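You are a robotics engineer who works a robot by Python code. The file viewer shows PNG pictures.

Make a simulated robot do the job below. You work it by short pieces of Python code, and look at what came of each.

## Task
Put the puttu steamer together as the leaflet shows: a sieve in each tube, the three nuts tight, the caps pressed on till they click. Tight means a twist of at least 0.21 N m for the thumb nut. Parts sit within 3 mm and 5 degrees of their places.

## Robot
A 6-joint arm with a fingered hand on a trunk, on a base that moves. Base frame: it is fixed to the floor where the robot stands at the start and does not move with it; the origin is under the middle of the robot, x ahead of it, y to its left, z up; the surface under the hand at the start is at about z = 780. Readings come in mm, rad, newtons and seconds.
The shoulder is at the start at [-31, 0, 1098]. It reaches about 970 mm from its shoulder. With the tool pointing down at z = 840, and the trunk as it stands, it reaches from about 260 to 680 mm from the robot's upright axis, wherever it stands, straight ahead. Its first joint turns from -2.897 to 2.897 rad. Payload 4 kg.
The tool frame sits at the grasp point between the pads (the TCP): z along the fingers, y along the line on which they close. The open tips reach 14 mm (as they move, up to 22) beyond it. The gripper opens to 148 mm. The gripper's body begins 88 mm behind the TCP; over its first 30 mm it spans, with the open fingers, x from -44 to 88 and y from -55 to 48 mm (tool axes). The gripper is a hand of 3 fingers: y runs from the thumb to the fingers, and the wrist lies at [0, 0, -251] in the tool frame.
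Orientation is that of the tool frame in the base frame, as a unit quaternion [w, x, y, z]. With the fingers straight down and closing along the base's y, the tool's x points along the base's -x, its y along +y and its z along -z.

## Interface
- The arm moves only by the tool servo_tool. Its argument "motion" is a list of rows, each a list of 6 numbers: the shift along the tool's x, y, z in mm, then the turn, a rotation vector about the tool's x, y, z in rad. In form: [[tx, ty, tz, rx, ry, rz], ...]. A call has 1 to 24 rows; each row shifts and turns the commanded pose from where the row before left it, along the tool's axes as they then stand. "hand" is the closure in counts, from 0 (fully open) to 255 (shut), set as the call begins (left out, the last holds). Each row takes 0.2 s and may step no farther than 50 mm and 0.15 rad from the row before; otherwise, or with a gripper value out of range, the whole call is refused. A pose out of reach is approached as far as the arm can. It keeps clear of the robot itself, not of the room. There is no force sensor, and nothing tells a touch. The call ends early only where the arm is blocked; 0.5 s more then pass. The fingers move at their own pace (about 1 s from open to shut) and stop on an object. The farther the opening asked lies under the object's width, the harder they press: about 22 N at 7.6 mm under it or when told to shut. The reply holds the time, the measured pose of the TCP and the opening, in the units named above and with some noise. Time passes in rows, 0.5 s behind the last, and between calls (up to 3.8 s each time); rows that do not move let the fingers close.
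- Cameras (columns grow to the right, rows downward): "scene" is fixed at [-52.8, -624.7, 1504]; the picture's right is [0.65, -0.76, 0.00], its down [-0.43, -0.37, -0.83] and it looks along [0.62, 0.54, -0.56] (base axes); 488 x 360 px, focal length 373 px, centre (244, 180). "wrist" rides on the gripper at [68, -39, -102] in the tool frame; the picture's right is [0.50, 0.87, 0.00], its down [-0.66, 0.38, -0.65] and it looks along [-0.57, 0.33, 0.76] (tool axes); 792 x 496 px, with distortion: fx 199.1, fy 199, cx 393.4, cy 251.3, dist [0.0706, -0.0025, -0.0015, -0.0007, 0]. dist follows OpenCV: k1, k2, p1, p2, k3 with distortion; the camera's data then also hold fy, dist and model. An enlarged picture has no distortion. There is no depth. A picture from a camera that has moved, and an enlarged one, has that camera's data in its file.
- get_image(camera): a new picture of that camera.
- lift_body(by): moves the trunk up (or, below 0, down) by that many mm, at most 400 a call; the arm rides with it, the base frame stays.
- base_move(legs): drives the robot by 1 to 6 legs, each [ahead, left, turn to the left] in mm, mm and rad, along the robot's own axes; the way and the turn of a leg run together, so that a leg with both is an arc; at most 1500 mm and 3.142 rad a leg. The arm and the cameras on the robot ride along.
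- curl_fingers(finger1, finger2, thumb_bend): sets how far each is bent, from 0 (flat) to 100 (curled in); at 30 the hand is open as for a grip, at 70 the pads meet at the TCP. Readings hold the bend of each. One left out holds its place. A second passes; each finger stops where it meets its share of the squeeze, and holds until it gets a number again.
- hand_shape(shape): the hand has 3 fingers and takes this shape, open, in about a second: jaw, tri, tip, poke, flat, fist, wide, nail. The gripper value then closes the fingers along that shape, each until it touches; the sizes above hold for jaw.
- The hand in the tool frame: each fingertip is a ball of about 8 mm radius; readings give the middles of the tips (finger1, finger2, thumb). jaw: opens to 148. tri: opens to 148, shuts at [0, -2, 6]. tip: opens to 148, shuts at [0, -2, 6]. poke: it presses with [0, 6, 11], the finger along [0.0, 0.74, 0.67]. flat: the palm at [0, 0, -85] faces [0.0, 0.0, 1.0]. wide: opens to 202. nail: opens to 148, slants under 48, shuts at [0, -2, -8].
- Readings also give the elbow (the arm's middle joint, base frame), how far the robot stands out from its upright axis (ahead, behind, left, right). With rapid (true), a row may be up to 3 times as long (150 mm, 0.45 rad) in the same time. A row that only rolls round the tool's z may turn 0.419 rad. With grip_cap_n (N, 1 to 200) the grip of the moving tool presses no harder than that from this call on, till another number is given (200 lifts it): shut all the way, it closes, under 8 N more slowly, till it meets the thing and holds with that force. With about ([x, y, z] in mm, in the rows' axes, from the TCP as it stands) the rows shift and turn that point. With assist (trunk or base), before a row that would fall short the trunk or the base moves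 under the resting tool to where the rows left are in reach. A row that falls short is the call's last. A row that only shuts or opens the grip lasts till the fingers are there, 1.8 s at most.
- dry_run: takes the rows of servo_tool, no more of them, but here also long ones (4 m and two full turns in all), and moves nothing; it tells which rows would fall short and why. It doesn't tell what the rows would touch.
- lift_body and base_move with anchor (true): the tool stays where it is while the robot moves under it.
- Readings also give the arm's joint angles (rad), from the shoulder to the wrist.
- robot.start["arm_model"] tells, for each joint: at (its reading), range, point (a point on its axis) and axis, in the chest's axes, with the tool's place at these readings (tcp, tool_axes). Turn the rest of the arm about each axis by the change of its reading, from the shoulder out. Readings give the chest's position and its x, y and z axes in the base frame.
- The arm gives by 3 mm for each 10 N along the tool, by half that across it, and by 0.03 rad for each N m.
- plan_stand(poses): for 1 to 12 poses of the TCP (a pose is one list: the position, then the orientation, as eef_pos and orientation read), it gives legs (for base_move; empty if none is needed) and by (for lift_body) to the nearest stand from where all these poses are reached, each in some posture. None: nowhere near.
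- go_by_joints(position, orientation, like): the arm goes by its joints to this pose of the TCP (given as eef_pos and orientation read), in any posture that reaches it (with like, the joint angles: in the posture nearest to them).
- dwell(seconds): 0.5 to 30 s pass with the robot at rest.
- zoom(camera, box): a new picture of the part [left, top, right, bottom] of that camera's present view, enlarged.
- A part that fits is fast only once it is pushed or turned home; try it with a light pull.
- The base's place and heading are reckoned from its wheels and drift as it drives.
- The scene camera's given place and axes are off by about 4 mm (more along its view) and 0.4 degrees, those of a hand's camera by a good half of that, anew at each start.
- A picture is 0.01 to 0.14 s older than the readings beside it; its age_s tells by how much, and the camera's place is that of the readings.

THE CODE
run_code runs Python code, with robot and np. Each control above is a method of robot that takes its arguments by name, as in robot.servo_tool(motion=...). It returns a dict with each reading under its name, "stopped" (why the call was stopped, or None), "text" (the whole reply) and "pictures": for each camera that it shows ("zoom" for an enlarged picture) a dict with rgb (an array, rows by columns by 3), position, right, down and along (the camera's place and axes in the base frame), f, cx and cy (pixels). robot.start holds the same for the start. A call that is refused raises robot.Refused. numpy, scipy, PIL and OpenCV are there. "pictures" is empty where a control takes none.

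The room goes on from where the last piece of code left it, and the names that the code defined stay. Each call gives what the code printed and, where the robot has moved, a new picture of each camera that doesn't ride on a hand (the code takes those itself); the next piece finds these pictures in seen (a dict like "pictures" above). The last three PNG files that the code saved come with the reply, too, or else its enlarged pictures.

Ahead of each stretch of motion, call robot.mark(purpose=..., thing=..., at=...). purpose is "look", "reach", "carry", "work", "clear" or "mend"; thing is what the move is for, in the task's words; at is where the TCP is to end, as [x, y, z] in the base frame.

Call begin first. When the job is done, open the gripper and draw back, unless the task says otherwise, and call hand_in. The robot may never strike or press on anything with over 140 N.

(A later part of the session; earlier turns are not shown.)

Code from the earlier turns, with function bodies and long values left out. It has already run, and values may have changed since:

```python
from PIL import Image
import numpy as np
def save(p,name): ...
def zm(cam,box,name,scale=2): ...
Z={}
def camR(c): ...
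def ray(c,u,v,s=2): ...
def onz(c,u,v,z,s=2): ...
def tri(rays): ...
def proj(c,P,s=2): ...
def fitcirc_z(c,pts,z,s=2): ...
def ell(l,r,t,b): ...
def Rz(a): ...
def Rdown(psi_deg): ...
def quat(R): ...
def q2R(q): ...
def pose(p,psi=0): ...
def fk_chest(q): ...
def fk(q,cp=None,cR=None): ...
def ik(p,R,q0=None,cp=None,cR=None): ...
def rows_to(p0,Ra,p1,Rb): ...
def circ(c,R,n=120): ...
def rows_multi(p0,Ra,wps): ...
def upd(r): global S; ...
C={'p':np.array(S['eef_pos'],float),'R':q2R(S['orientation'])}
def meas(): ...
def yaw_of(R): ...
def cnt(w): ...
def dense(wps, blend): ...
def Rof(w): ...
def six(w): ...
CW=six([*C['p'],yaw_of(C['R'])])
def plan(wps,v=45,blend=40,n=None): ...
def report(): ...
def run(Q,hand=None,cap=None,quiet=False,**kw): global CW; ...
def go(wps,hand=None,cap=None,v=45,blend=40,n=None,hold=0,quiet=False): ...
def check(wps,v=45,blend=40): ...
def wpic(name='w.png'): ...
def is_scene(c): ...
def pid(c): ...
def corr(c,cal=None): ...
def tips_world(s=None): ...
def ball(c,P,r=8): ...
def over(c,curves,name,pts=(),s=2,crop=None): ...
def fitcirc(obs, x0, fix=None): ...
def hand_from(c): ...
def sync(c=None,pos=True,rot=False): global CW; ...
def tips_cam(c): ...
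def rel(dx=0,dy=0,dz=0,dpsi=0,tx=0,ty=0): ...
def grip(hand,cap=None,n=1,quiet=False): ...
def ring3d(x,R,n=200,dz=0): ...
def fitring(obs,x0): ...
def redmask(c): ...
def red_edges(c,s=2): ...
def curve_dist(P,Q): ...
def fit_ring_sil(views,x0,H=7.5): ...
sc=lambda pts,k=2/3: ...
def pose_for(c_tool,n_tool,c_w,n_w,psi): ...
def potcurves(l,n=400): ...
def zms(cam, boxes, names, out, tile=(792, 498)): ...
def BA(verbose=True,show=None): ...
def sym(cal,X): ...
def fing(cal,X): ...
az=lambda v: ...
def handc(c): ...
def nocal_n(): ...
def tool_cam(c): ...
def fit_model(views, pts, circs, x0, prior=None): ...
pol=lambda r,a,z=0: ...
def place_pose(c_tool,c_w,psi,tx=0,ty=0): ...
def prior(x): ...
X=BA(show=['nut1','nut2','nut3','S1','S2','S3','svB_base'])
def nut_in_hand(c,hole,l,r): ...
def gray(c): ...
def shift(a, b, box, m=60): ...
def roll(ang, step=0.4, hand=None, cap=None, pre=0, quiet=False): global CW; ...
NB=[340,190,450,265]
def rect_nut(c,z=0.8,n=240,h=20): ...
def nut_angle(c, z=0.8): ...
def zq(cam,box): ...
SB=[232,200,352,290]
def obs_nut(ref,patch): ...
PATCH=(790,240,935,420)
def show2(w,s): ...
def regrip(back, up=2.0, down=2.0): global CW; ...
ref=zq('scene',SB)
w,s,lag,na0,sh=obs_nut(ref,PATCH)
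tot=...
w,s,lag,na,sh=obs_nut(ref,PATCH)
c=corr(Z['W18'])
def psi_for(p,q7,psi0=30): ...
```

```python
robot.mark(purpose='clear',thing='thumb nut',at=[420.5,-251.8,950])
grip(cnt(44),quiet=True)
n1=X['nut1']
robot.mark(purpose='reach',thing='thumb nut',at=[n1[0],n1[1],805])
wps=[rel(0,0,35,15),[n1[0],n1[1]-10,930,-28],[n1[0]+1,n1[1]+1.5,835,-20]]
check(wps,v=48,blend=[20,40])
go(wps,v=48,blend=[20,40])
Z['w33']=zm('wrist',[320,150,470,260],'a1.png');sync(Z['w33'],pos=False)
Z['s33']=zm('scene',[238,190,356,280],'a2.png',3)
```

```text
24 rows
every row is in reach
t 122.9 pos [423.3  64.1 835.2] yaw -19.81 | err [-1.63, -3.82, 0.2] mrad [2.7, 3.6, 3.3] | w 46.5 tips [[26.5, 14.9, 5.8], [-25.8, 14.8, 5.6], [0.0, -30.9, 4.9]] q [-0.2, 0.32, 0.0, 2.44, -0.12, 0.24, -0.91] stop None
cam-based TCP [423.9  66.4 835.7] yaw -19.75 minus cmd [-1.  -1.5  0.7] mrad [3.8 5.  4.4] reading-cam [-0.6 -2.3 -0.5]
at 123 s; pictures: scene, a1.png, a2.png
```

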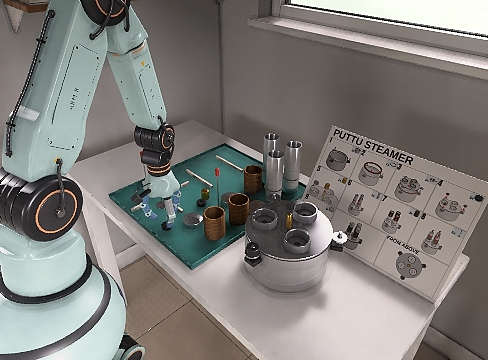

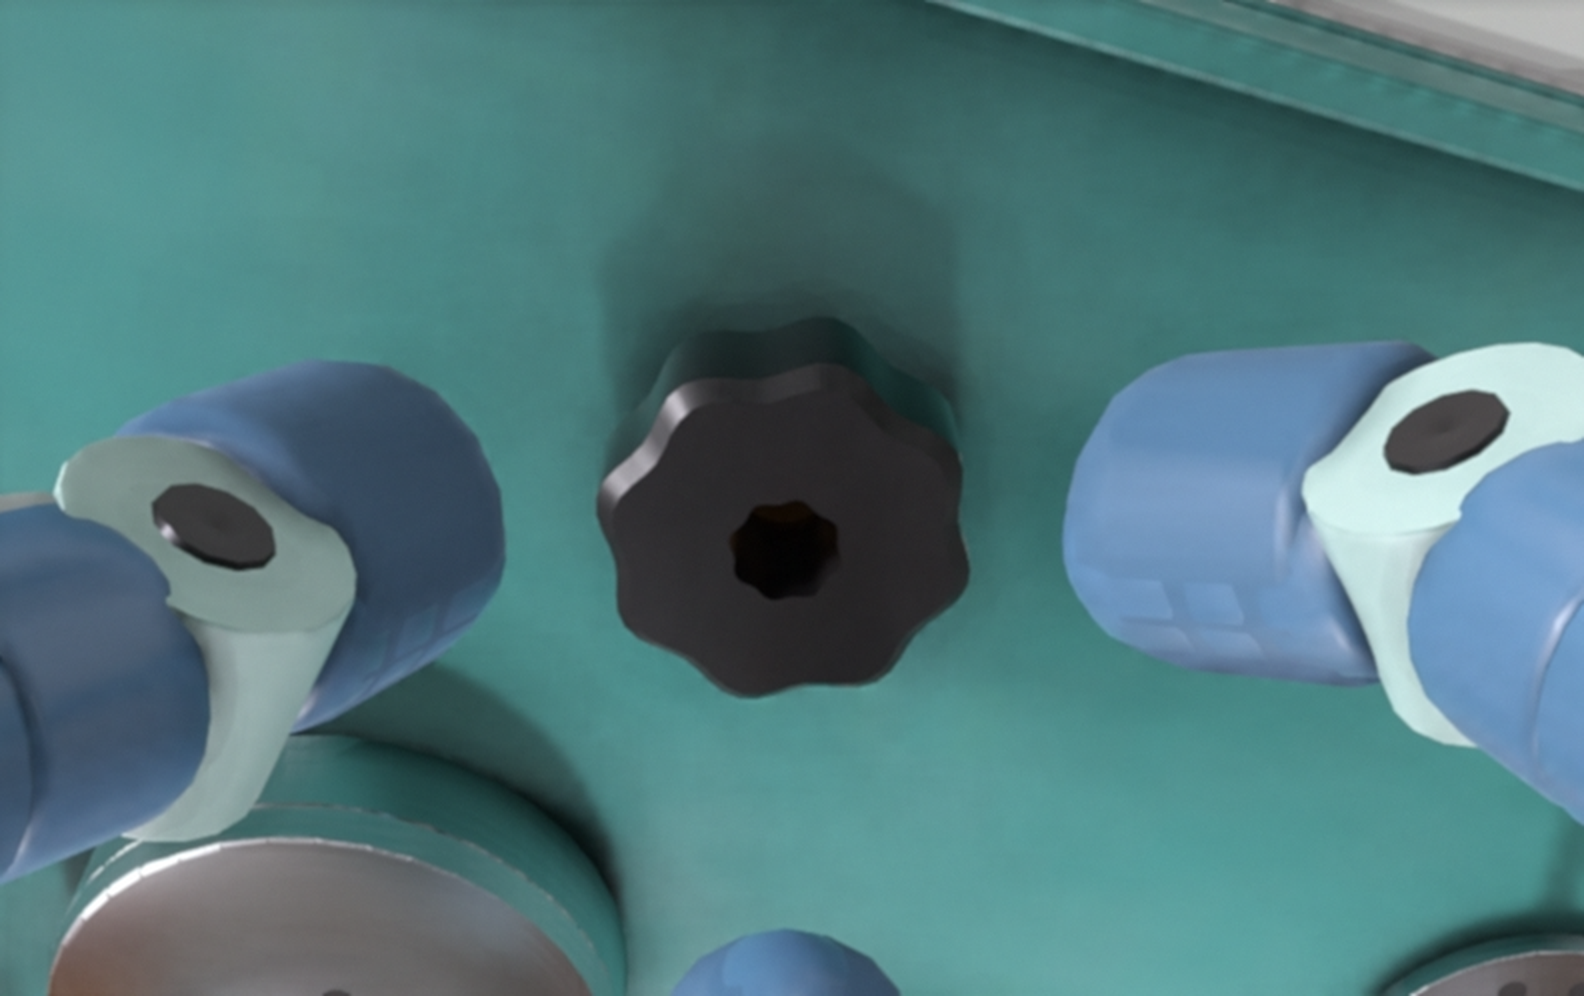

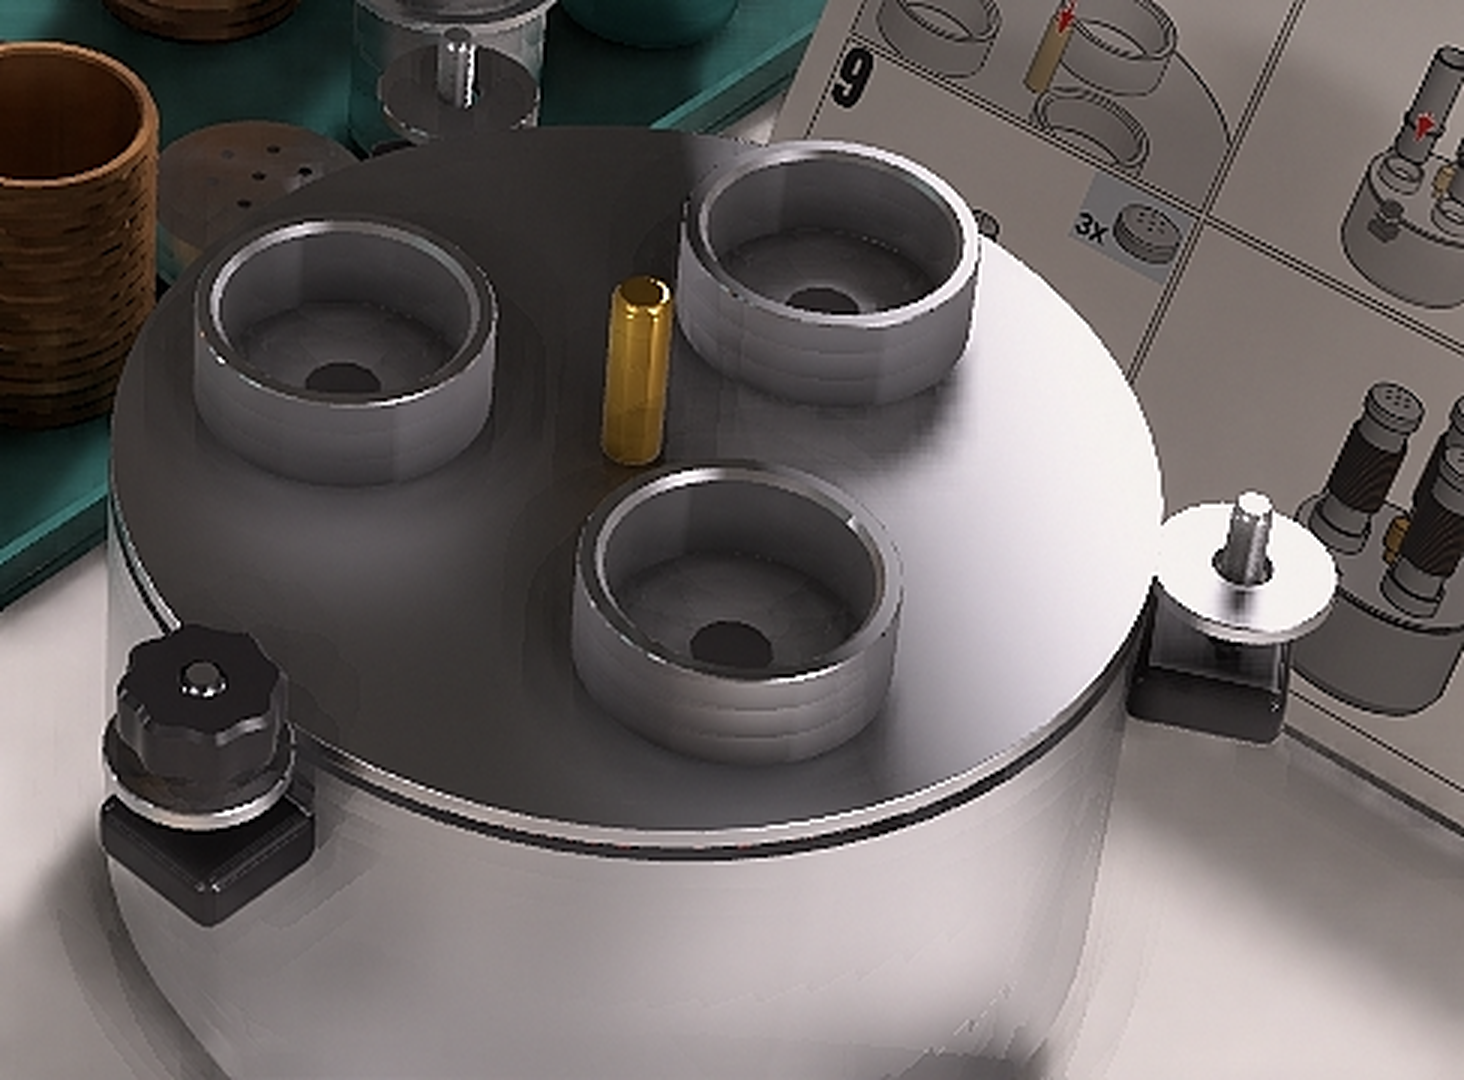

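```python
cs=corr(Z['s33'])
for k,uv,uv0 in (('S1',(202,673),(211,676)),('S2',(1253,503),(1259,500)),('S3',(460,36),(459,36))):
    d=onz(cs,*uv,923.1,3)-onz(cs,*uv0,923.1,3);print(k,d);X[k+'n']=X[k]+d
ph,Rh=handc(Z['w33']);N=onz(corr(Z['w33']),784,550,803.3);print(N,N-ph)
d=N-ph;dz=804.3-0.5*(ph[2]+meas()[0][2])
go([rel(d[0],d[1],-12),rel(d[0],d[1],dz)],v=20,blend=8)
grip(255)
S2=X['S2n'];robot.mark(purpose='carry',thing='thumb nut',at=[S2[0],S2[1],927])
wps=[rel(0,0,110),[470,-120,975,10],[S2[0],S2[1]+1.2,975,34.4],[S2[0],S2[1]+1.2,948,34.4]]
check(wps,blend=[50,40,15])
go(wps,blend=[50,40,15])
Z['w34']=zm('wrist',[320,140,470,260],'a1.png');sync(Z['w34'],pos=False)
Z['s34']=zm('scene',[310,200,375,250],'a2.png')
```

```text
S1 [-0.5  1.7  0. ]
S2 [-1.5  0.4  0. ]
S3 [ 0.1 -0.2  0. ]
[424.8  66.5 803.3] [  0.9   0.1 -32.4]
t 123.7 pos [422.7  66.6 804.1] yaw -19.81 | err [-3.12, -1.44, 0.23] mrad [2.7, 3.6, 3.3] | w 46.5 tips [[26.5, 14.9, 5.8], [-25.8, 14.8, 5.6], [0.0, -30.9, 4.9]] q [-0.2, 0.42, 0.0, 2.43, -0.19, 0.15, -0.84] stop None
t 125.2 pos [424.1  65.7 804.6] yaw -19.81 | err [-1.72, -2.34, 0.73] mrad [2.7, 3.6, 3.3] | w 27.6 tips [[18.5, 11.0, 4.9], [-15.4, 11.1, 5.1], [0.0, -20.0, 5.1]] q [-0.2, 0.42, 0.0, 2.43, -0.19, 0.15, -0.84] stop None
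15 rows
every row is in reach
t 128.6 pos [ 590.1 -374.4  947.2] yaw 34.80 | err [-0.32, -1.0, -0.8] mrad [4.4, -0.7, 7.0] | w 27.8 tips [[17.2, 10.7, 5.3], [-16.1, 10.1, 5.1], [0.0, -20.0, 5.1]] q [0.69, 0.66, 0.0, 1.3, 0.12, 1.06, -2.92] stop None
cam-based TCP [ 590.5 -374.6  947.5] yaw 34.83 minus cmd [ 0.1 -1.2 -0.5] mrad [ 1.7 -1.1  7.5] reading-cam [-0.4  0.2 -0.3]
at 129 s; pictures: scene, a1.png, a2.png
```

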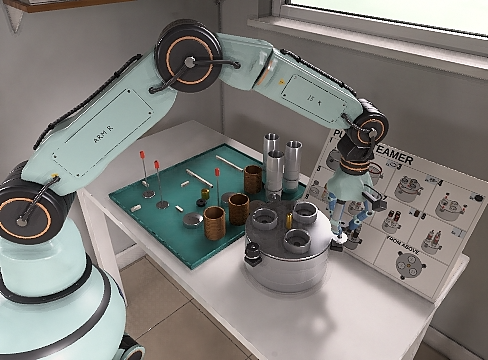

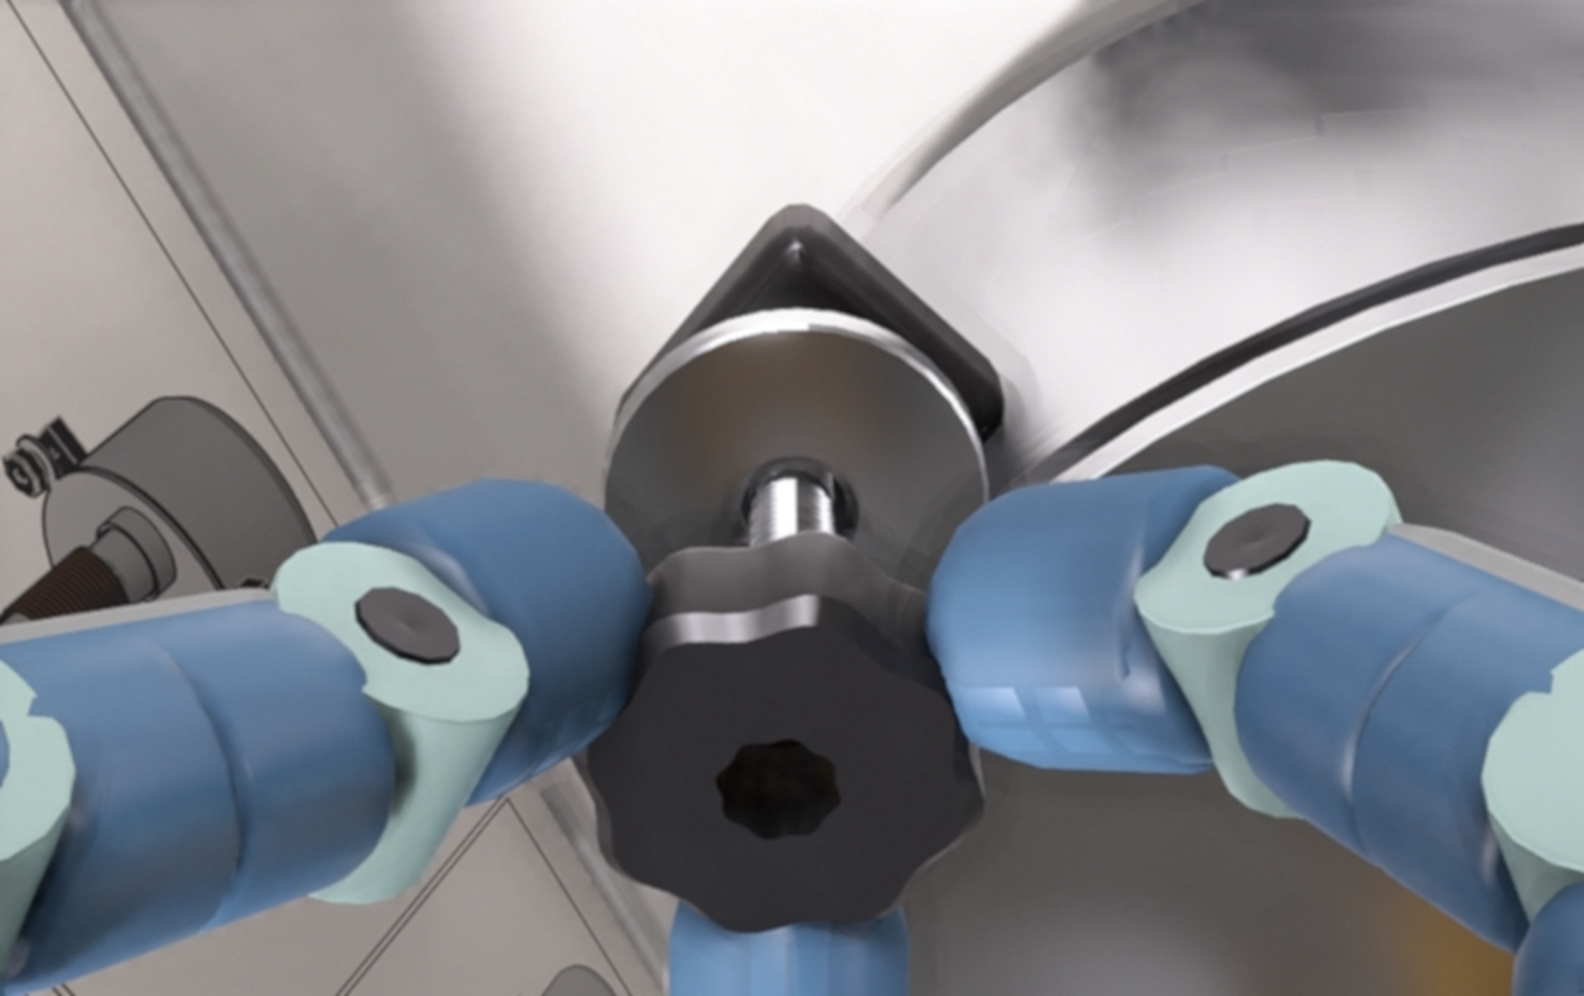

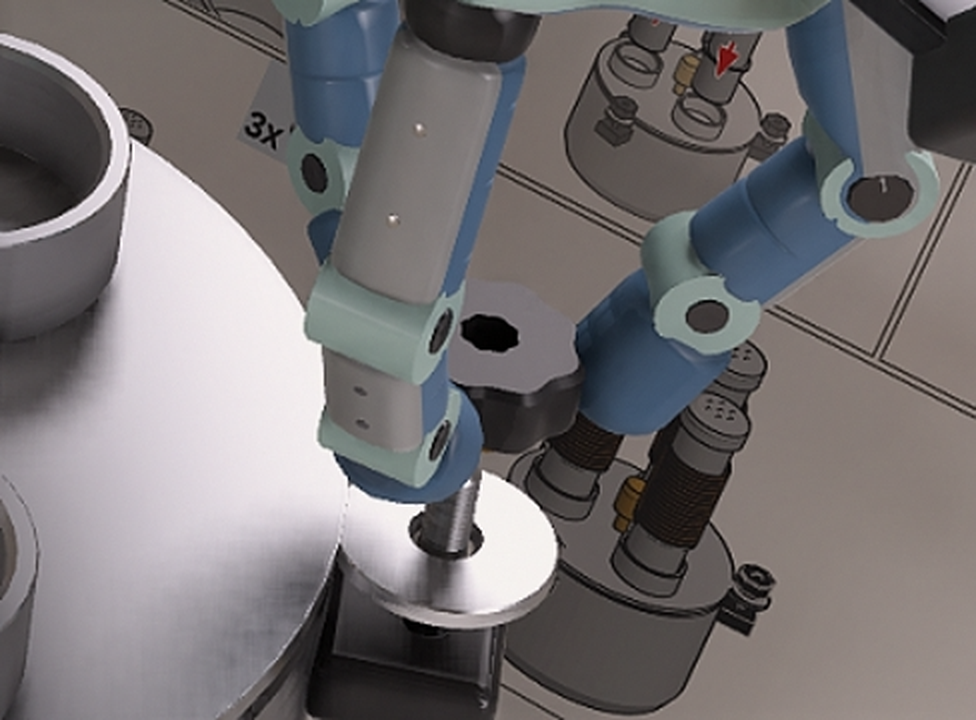

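```python
def offset2(cw,uvN,uvS,cs,uvN2,uvS2,zN,zS):
    # sideways offset (held - target): across each sight line, and by the known heights
    A=[];b=[];est=[]
    for c,un,us in ((cw,uvN,uvS),(cs,uvN2,uvS2)):
        c=corr(c);N=onz(c,*un,zN);T=onz(c,*us,zS);l=(T-c['position'])[:2];l/=np.linalg.norm(l);pp=np.array([-l[1],l[0]])
        d=(N-T)[:2];est.append(d);A+=[pp/.25,l/1.0];b+=[d@pp/.25,d@l/1.0]
    x=np.linalg.lstsq(np.array(A),np.array(b),rcond=None)[0];print('wrist',est[0],'scene',est[1],'->',x);return x
d=offset2(Z['w34'],(778,789),(792,508),Z['s34'],(489,332),(447,538),947,906)
```

```text
wrist [2.1 1.3] scene [3.2 1.3] -> [2.1 0.9]
at 129 s; pictures: none, as the robot has not moved
```

```python
go([rel(-2.0,-0.9,-2.5),rel(-2.0,-0.9,-12)],v=4,blend=1)
Z['w35']=zm('wrist',[320,140,470,260],'a1.png');sync(Z['w35'],pos=False)
Z['s35']=zm('scene',[310,200,375,250],'a2.png')
print(shift(Z['s34'],Z['s35'],(470,280,585,400)),shift(Z['w34'],Z['w35'],(620,570,940,920)))
```

```text
t 129.9 pos [ 587.6 -376.4  936.8] yaw 34.80 | err [-0.82, -2.1, 0.8] mrad [3.1, -3.2, 7.0] | w 27.5 tips [[17.9, 10.3, 4.4], [-16.1, 10.1, 5.1], [0.0, -20.0, 5.1]] q [0.69, 0.67, 0.0, 1.32, 0.12, 1.03, -2.92] stop None
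cam-based TCP [ 589.2 -374.2  936.5] yaw 34.79 minus cmd [0.8 0.1 0.5] mrad [ 0.6 -2.8  6.9] reading-cam [-1.6 -2.2  0.3]
(array([-13.5,  65.5], dtype=float32), 0.99) (array([-2.7, -2. ], dtype=float32), 0.99)
at 130 s; pictures: scene, a1.png, a2.png
```

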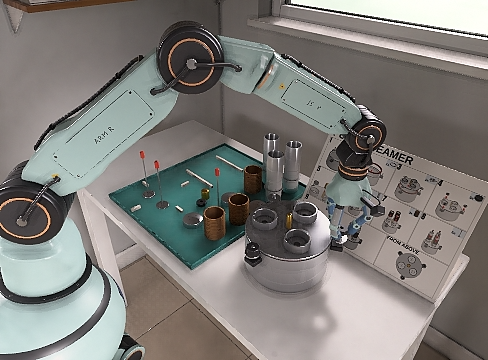

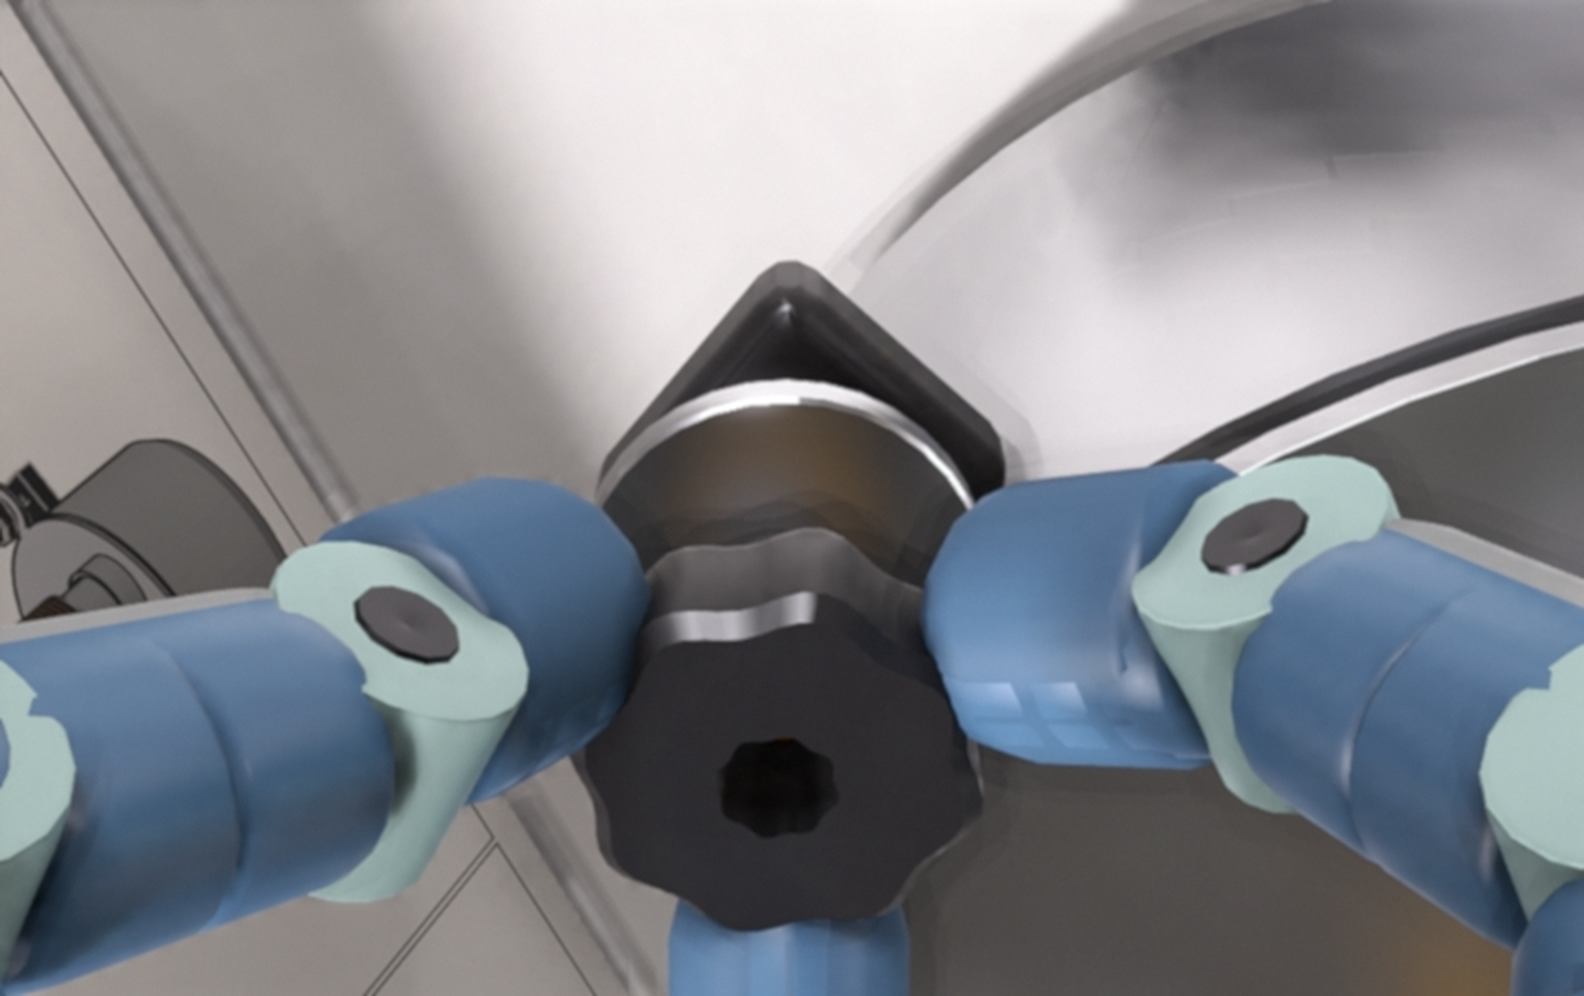

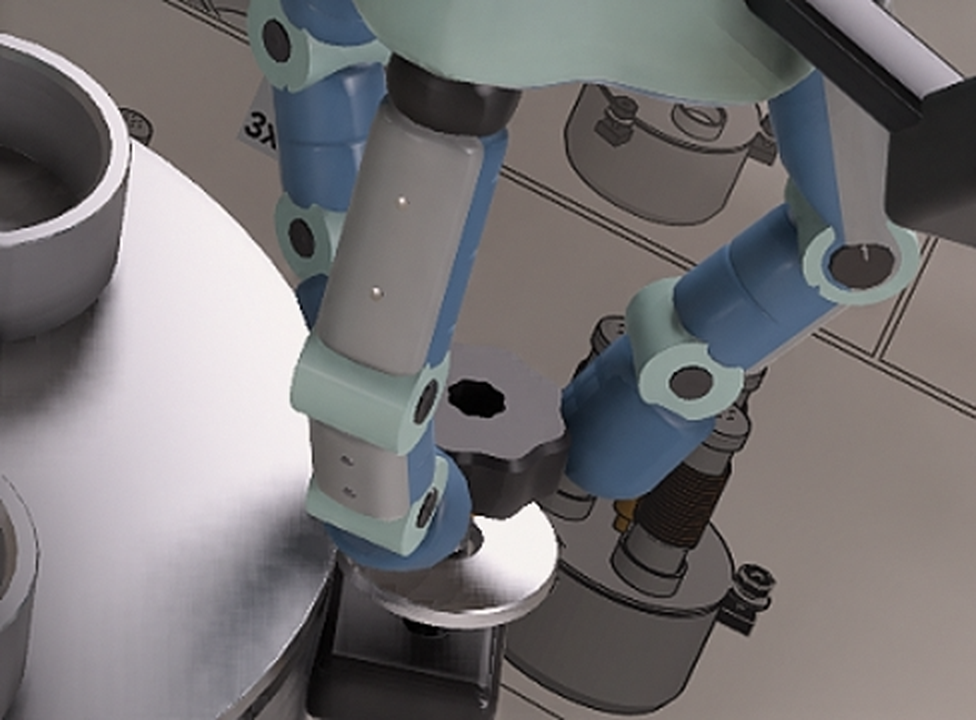

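```python
go([rel(0,0,-11.6)],v=4)
Z['w36']=zm('wrist',NB,'a1.png');sync(Z['w36'],pos=False)
robot.mark(purpose='work',thing='thumb nut',at=[S2[0],S2[1],924])
ref=zq('scene',SB);PATCH1=(105,335,255,540)
roll(5.8,step=0.35,quiet=True)
w,s,lag,na,sh=obs_nut(ref,PATCH1);Z['w37']=w
Image.fromarray(np.asarray(w['rgb']).astype(np.uint8)).resize((1584,996),Image.LANCZOS).save('a2.png')
```

```text
t 131.0 pos [ 589.2 -375.7  925.8] yaw 34.80 | err [0.78, -1.4, 1.4] mrad [-2.0, -6.9, 7.0] | w 27.5 tips [[16.8, 10.2, 4.0], [-17.1, 8.9, 4.7], [0.0, -20.9, 5.7]] q [0.69, 0.68, 0.0, 1.33, 0.12, 1.0, -2.92] stop None
cam-based TCP [ 589.1 -375.   926.3] yaw 34.77 minus cmd [ 0.7 -0.7  1.9] mrad [-0.7 -4.7  6.5] reading-cam [ 0.1 -0.7 -0.5]
q7 2.88 lag mrad [-1.4 -0.7] tips turn -0.0 nut [-1.  -0.5 14.9 11.7] pot (array([-0.3, -0.1], dtype=float32), 0.98) dz -0.1
at 135 s; pictures: scene, a1.png, a2.png
```

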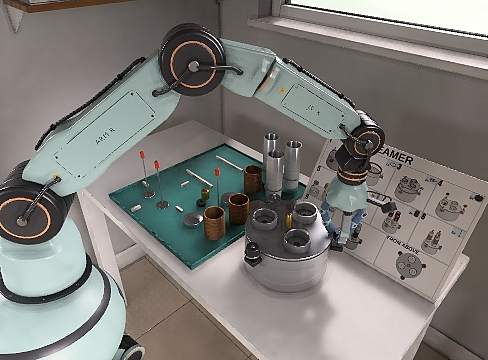

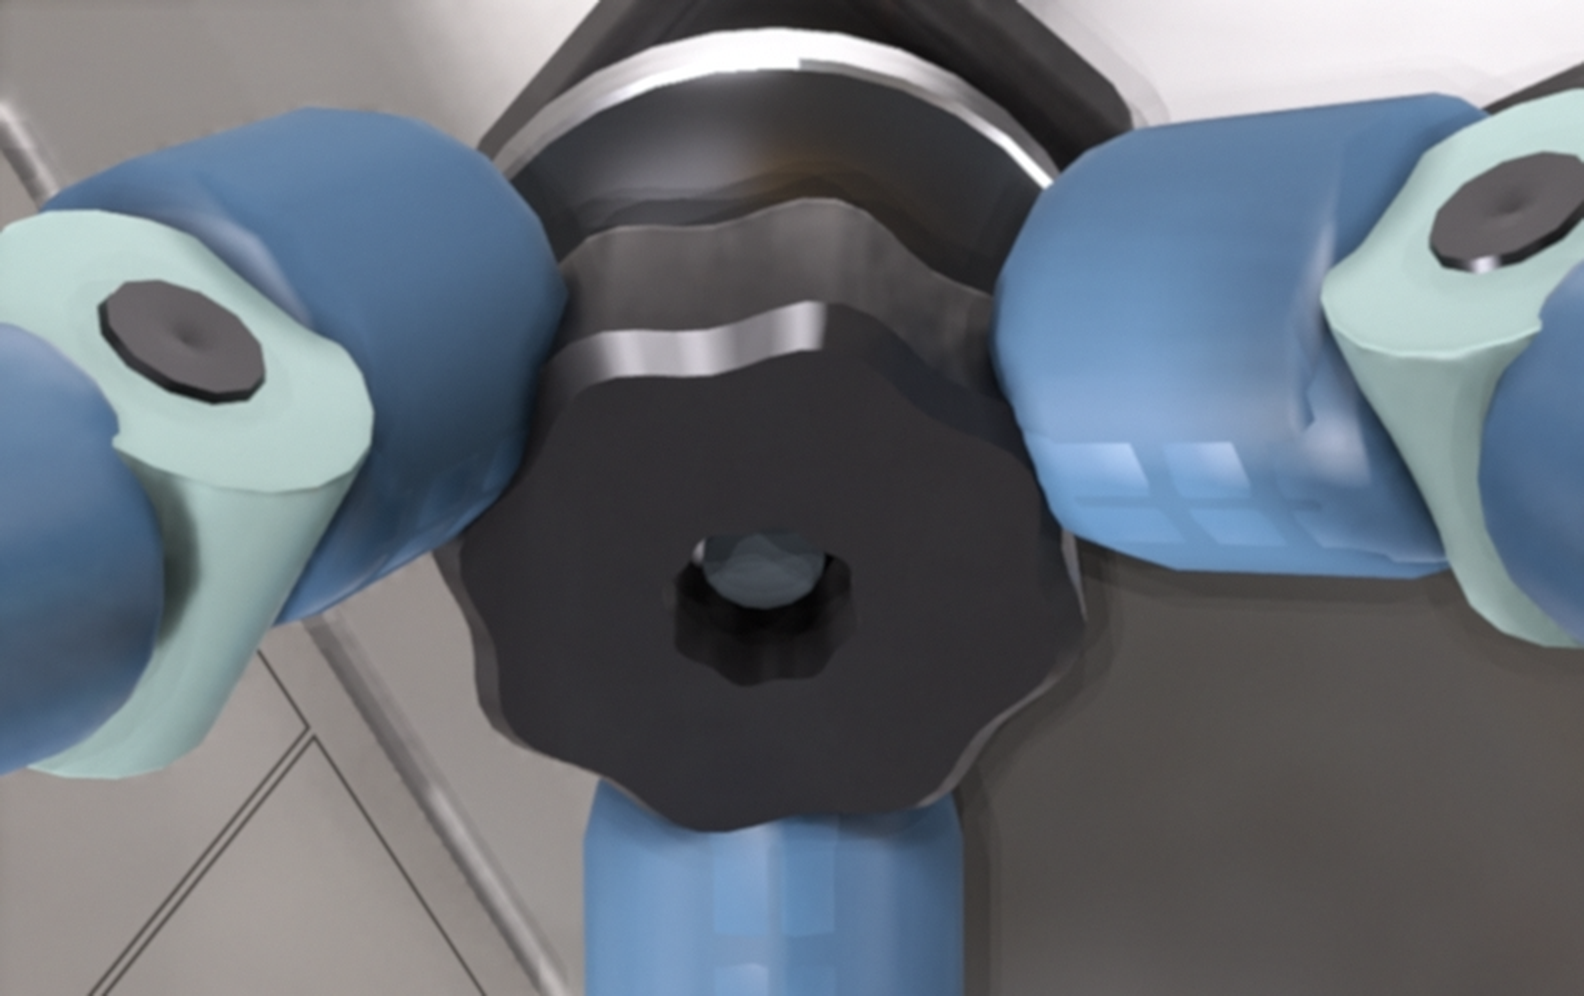

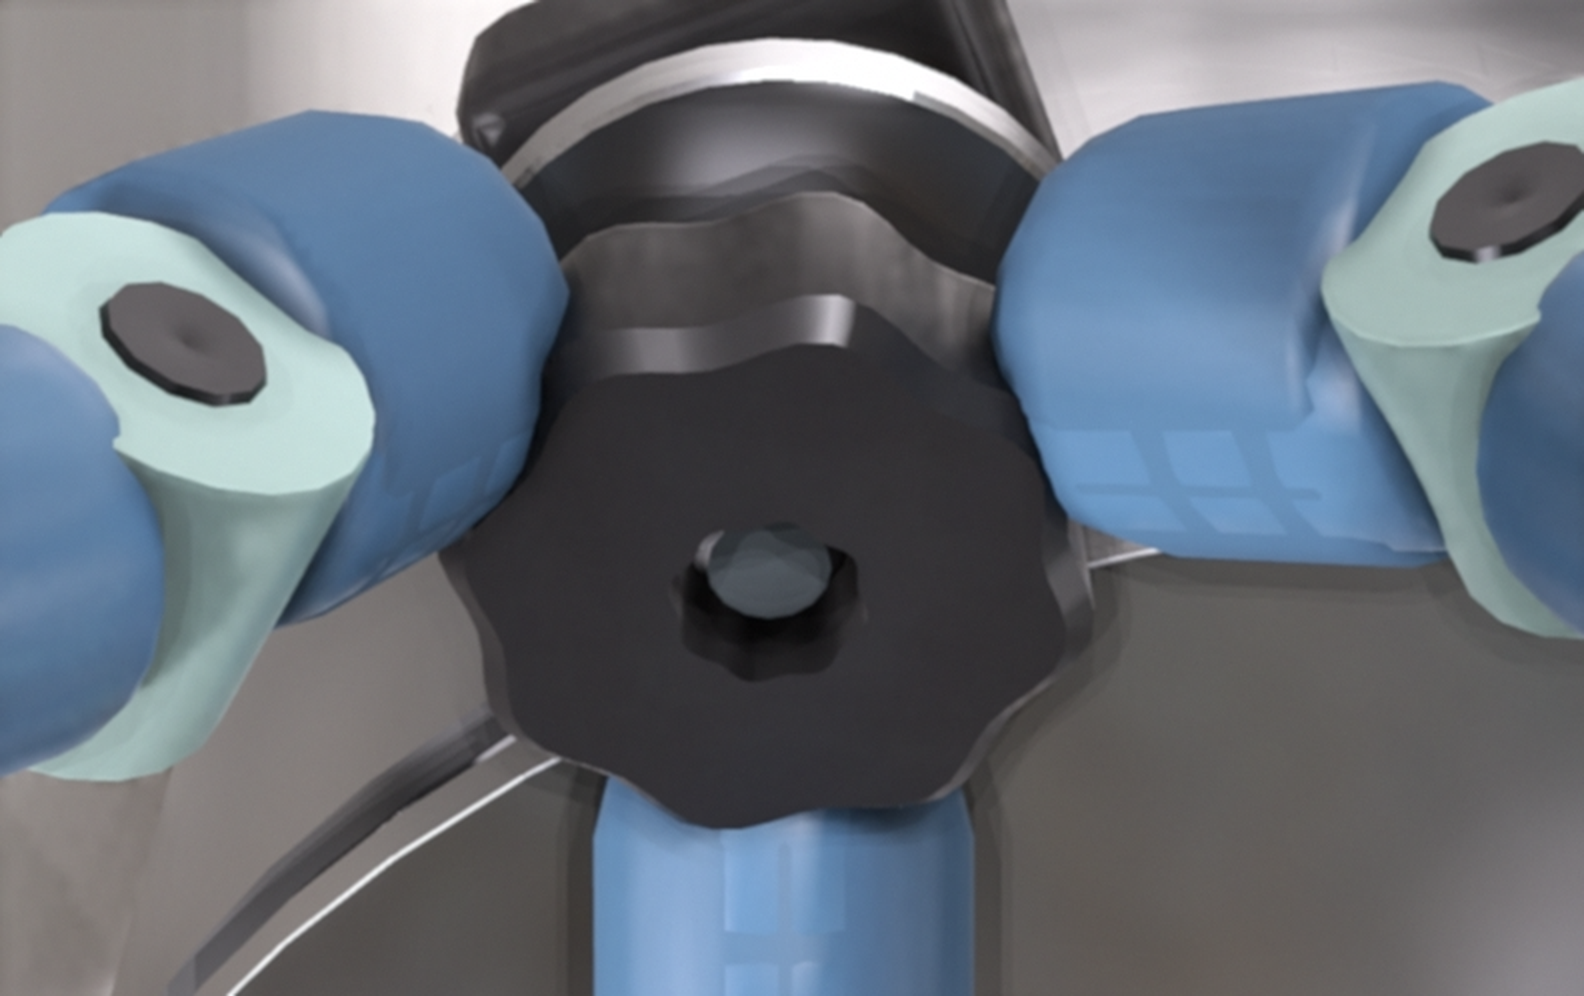

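```python
def twist(ang,hand,dz=0.,dxy=(0,0),step=0.41,wait=True):
    # set the grip, then roll by ang (+ clockwise from above); the small shift rides on the first part of the roll
    global CW
    a0=np.sign(ang)*min(0.14,abs(ang));rest=ang-a0;n=int(np.ceil(abs(rest)/step))
    t=C['R'].T@np.array([dxy[0],dxy[1],dz])
    rows=([[0.]*6] if wait else [])+[[*map(float,t),0,0,float(a0)]]+[[0,0,0,0,0,float(rest/max(n,1))]]*n
    a=dict(motion=rows)
    if hand is not None: a['hand']=hand
    r=upd(robot.servo_tool(**a))
    CW=CW+np.array([dxy[0],dxy[1],dz,-np.degrees(ang),0,0]);C['p']=CW[:3].copy();C['R']=Rof(CW)
    if r['stopped']: print('STOPPED',r['text'])
def tile(pics,name,w=792,h=498,cols=2):
    rows=(len(pics)+cols-1)//cols;im=Image.new('RGB',(w*cols,h*rows))
    for i,p in enumerate(pics): im.paste(Image.fromarray(np.asarray(p['rgb']).astype(np.uint8)).resize((w,h),Image.LANCZOS),((i%cols)*w,(i//cols)*h))
    im.save(name)
pics=[]
for up,down in ((1.0,1.2),(0.3,1.2),(0.8,1.2)):
    twist(-5.8,cnt(44),dz=up)
    wf=zq('wrist',NB);print('free',nut_angle(wf))
    twist(5.8,255,dz=-down,step=0.36)
    w,s,lag,na,sh=obs_nut(ref,PATCH1);pics+=[wf,w]
tile(pics,'a1.png');show2(w,s);tile(pics,'a1.png')
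```

```text
free [ -0.2   0.   15.9 -15.5]
q7 2.88 lag mrad [ 1.4 -0.3] tips turn -0.6 nut [ -0.5   2.2  15.2 -18.9] pot (array([-3.3,  0.4], dtype=float32), 0.89) dz -1.0
free [ 0.6 -1.1 16.2 -0.8]
q7 2.88 lag mrad [4.8 5.3] tips turn -0.1 nut [ 0.2 -0.7 16.  -1.1] pot (array([-3.9,  1.6], dtype=float32), 0.86) dz -1.3
free [-0.8 -1.3 14.6 15.9]
q7 2.89 lag mrad [-1.4  1.8] tips turn -0.8 nut [-1.5 -0.1 14.8 11.7] pot (array([-3.5,  1.7], dtype=float32), 0.86) dz 0.2
at 164 s; pictures: scene, a2.png, a1.png
```

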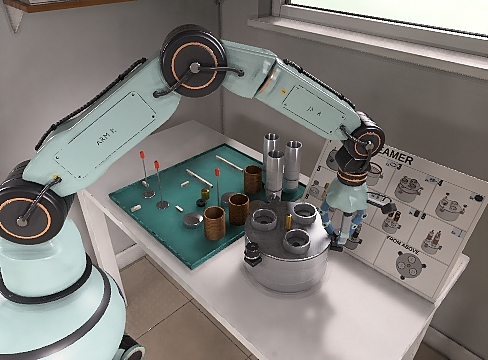

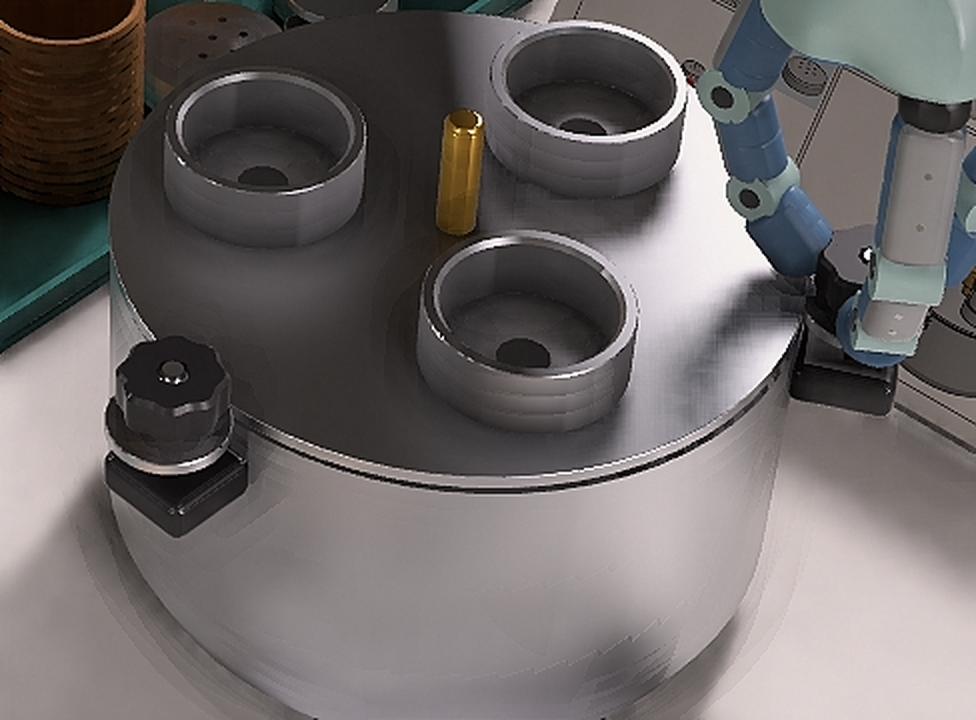

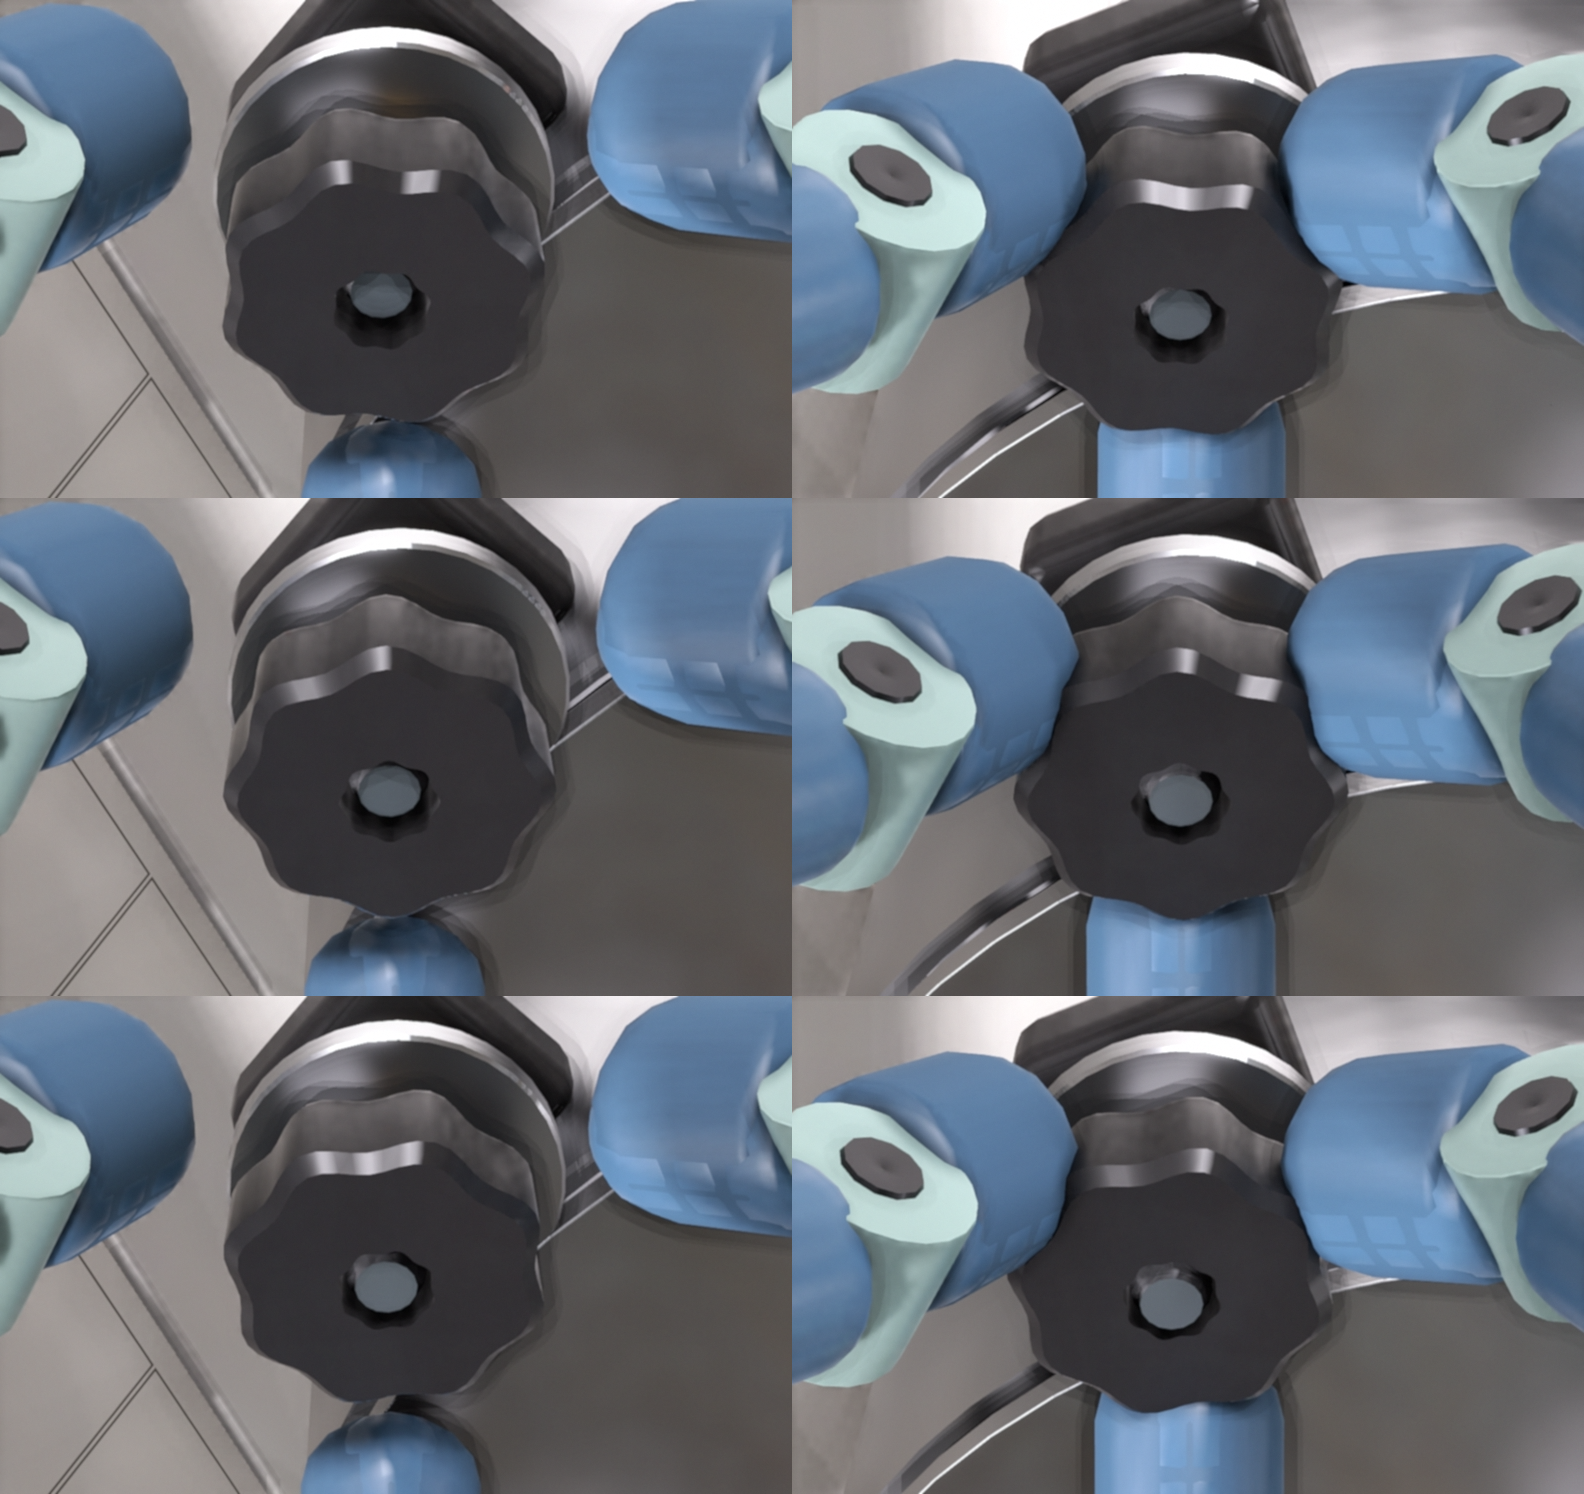

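```python
twist(-5.8,cnt(44),dz=1.0)
wf=zq('wrist',NB);print('free',nut_angle(wf))
twist(3.2,255,dz=-1.2,step=0.32)
w,s,lag,na,sh=obs_nut(ref,PATCH1)
tile([wf,w],'a1.png');Z['s38']=zm('scene',[238,190,356,280],'a2.png',3);print(CW)
```

```text
free [ -1.2   0.3  13.9 -16.2]
q7 0.28 lag mrad [7.2 5.1] tips turn -12.6 nut [ 0.3 -0.3 14.8  5.5] pot (array([-2.8,  0.1], dtype=float32), 0.86) dz -0.4
[ 588.4 -374.3  922.7 -148.9    0.     0. ]
at 173 s; pictures: scene, a1.png, a2.png
```

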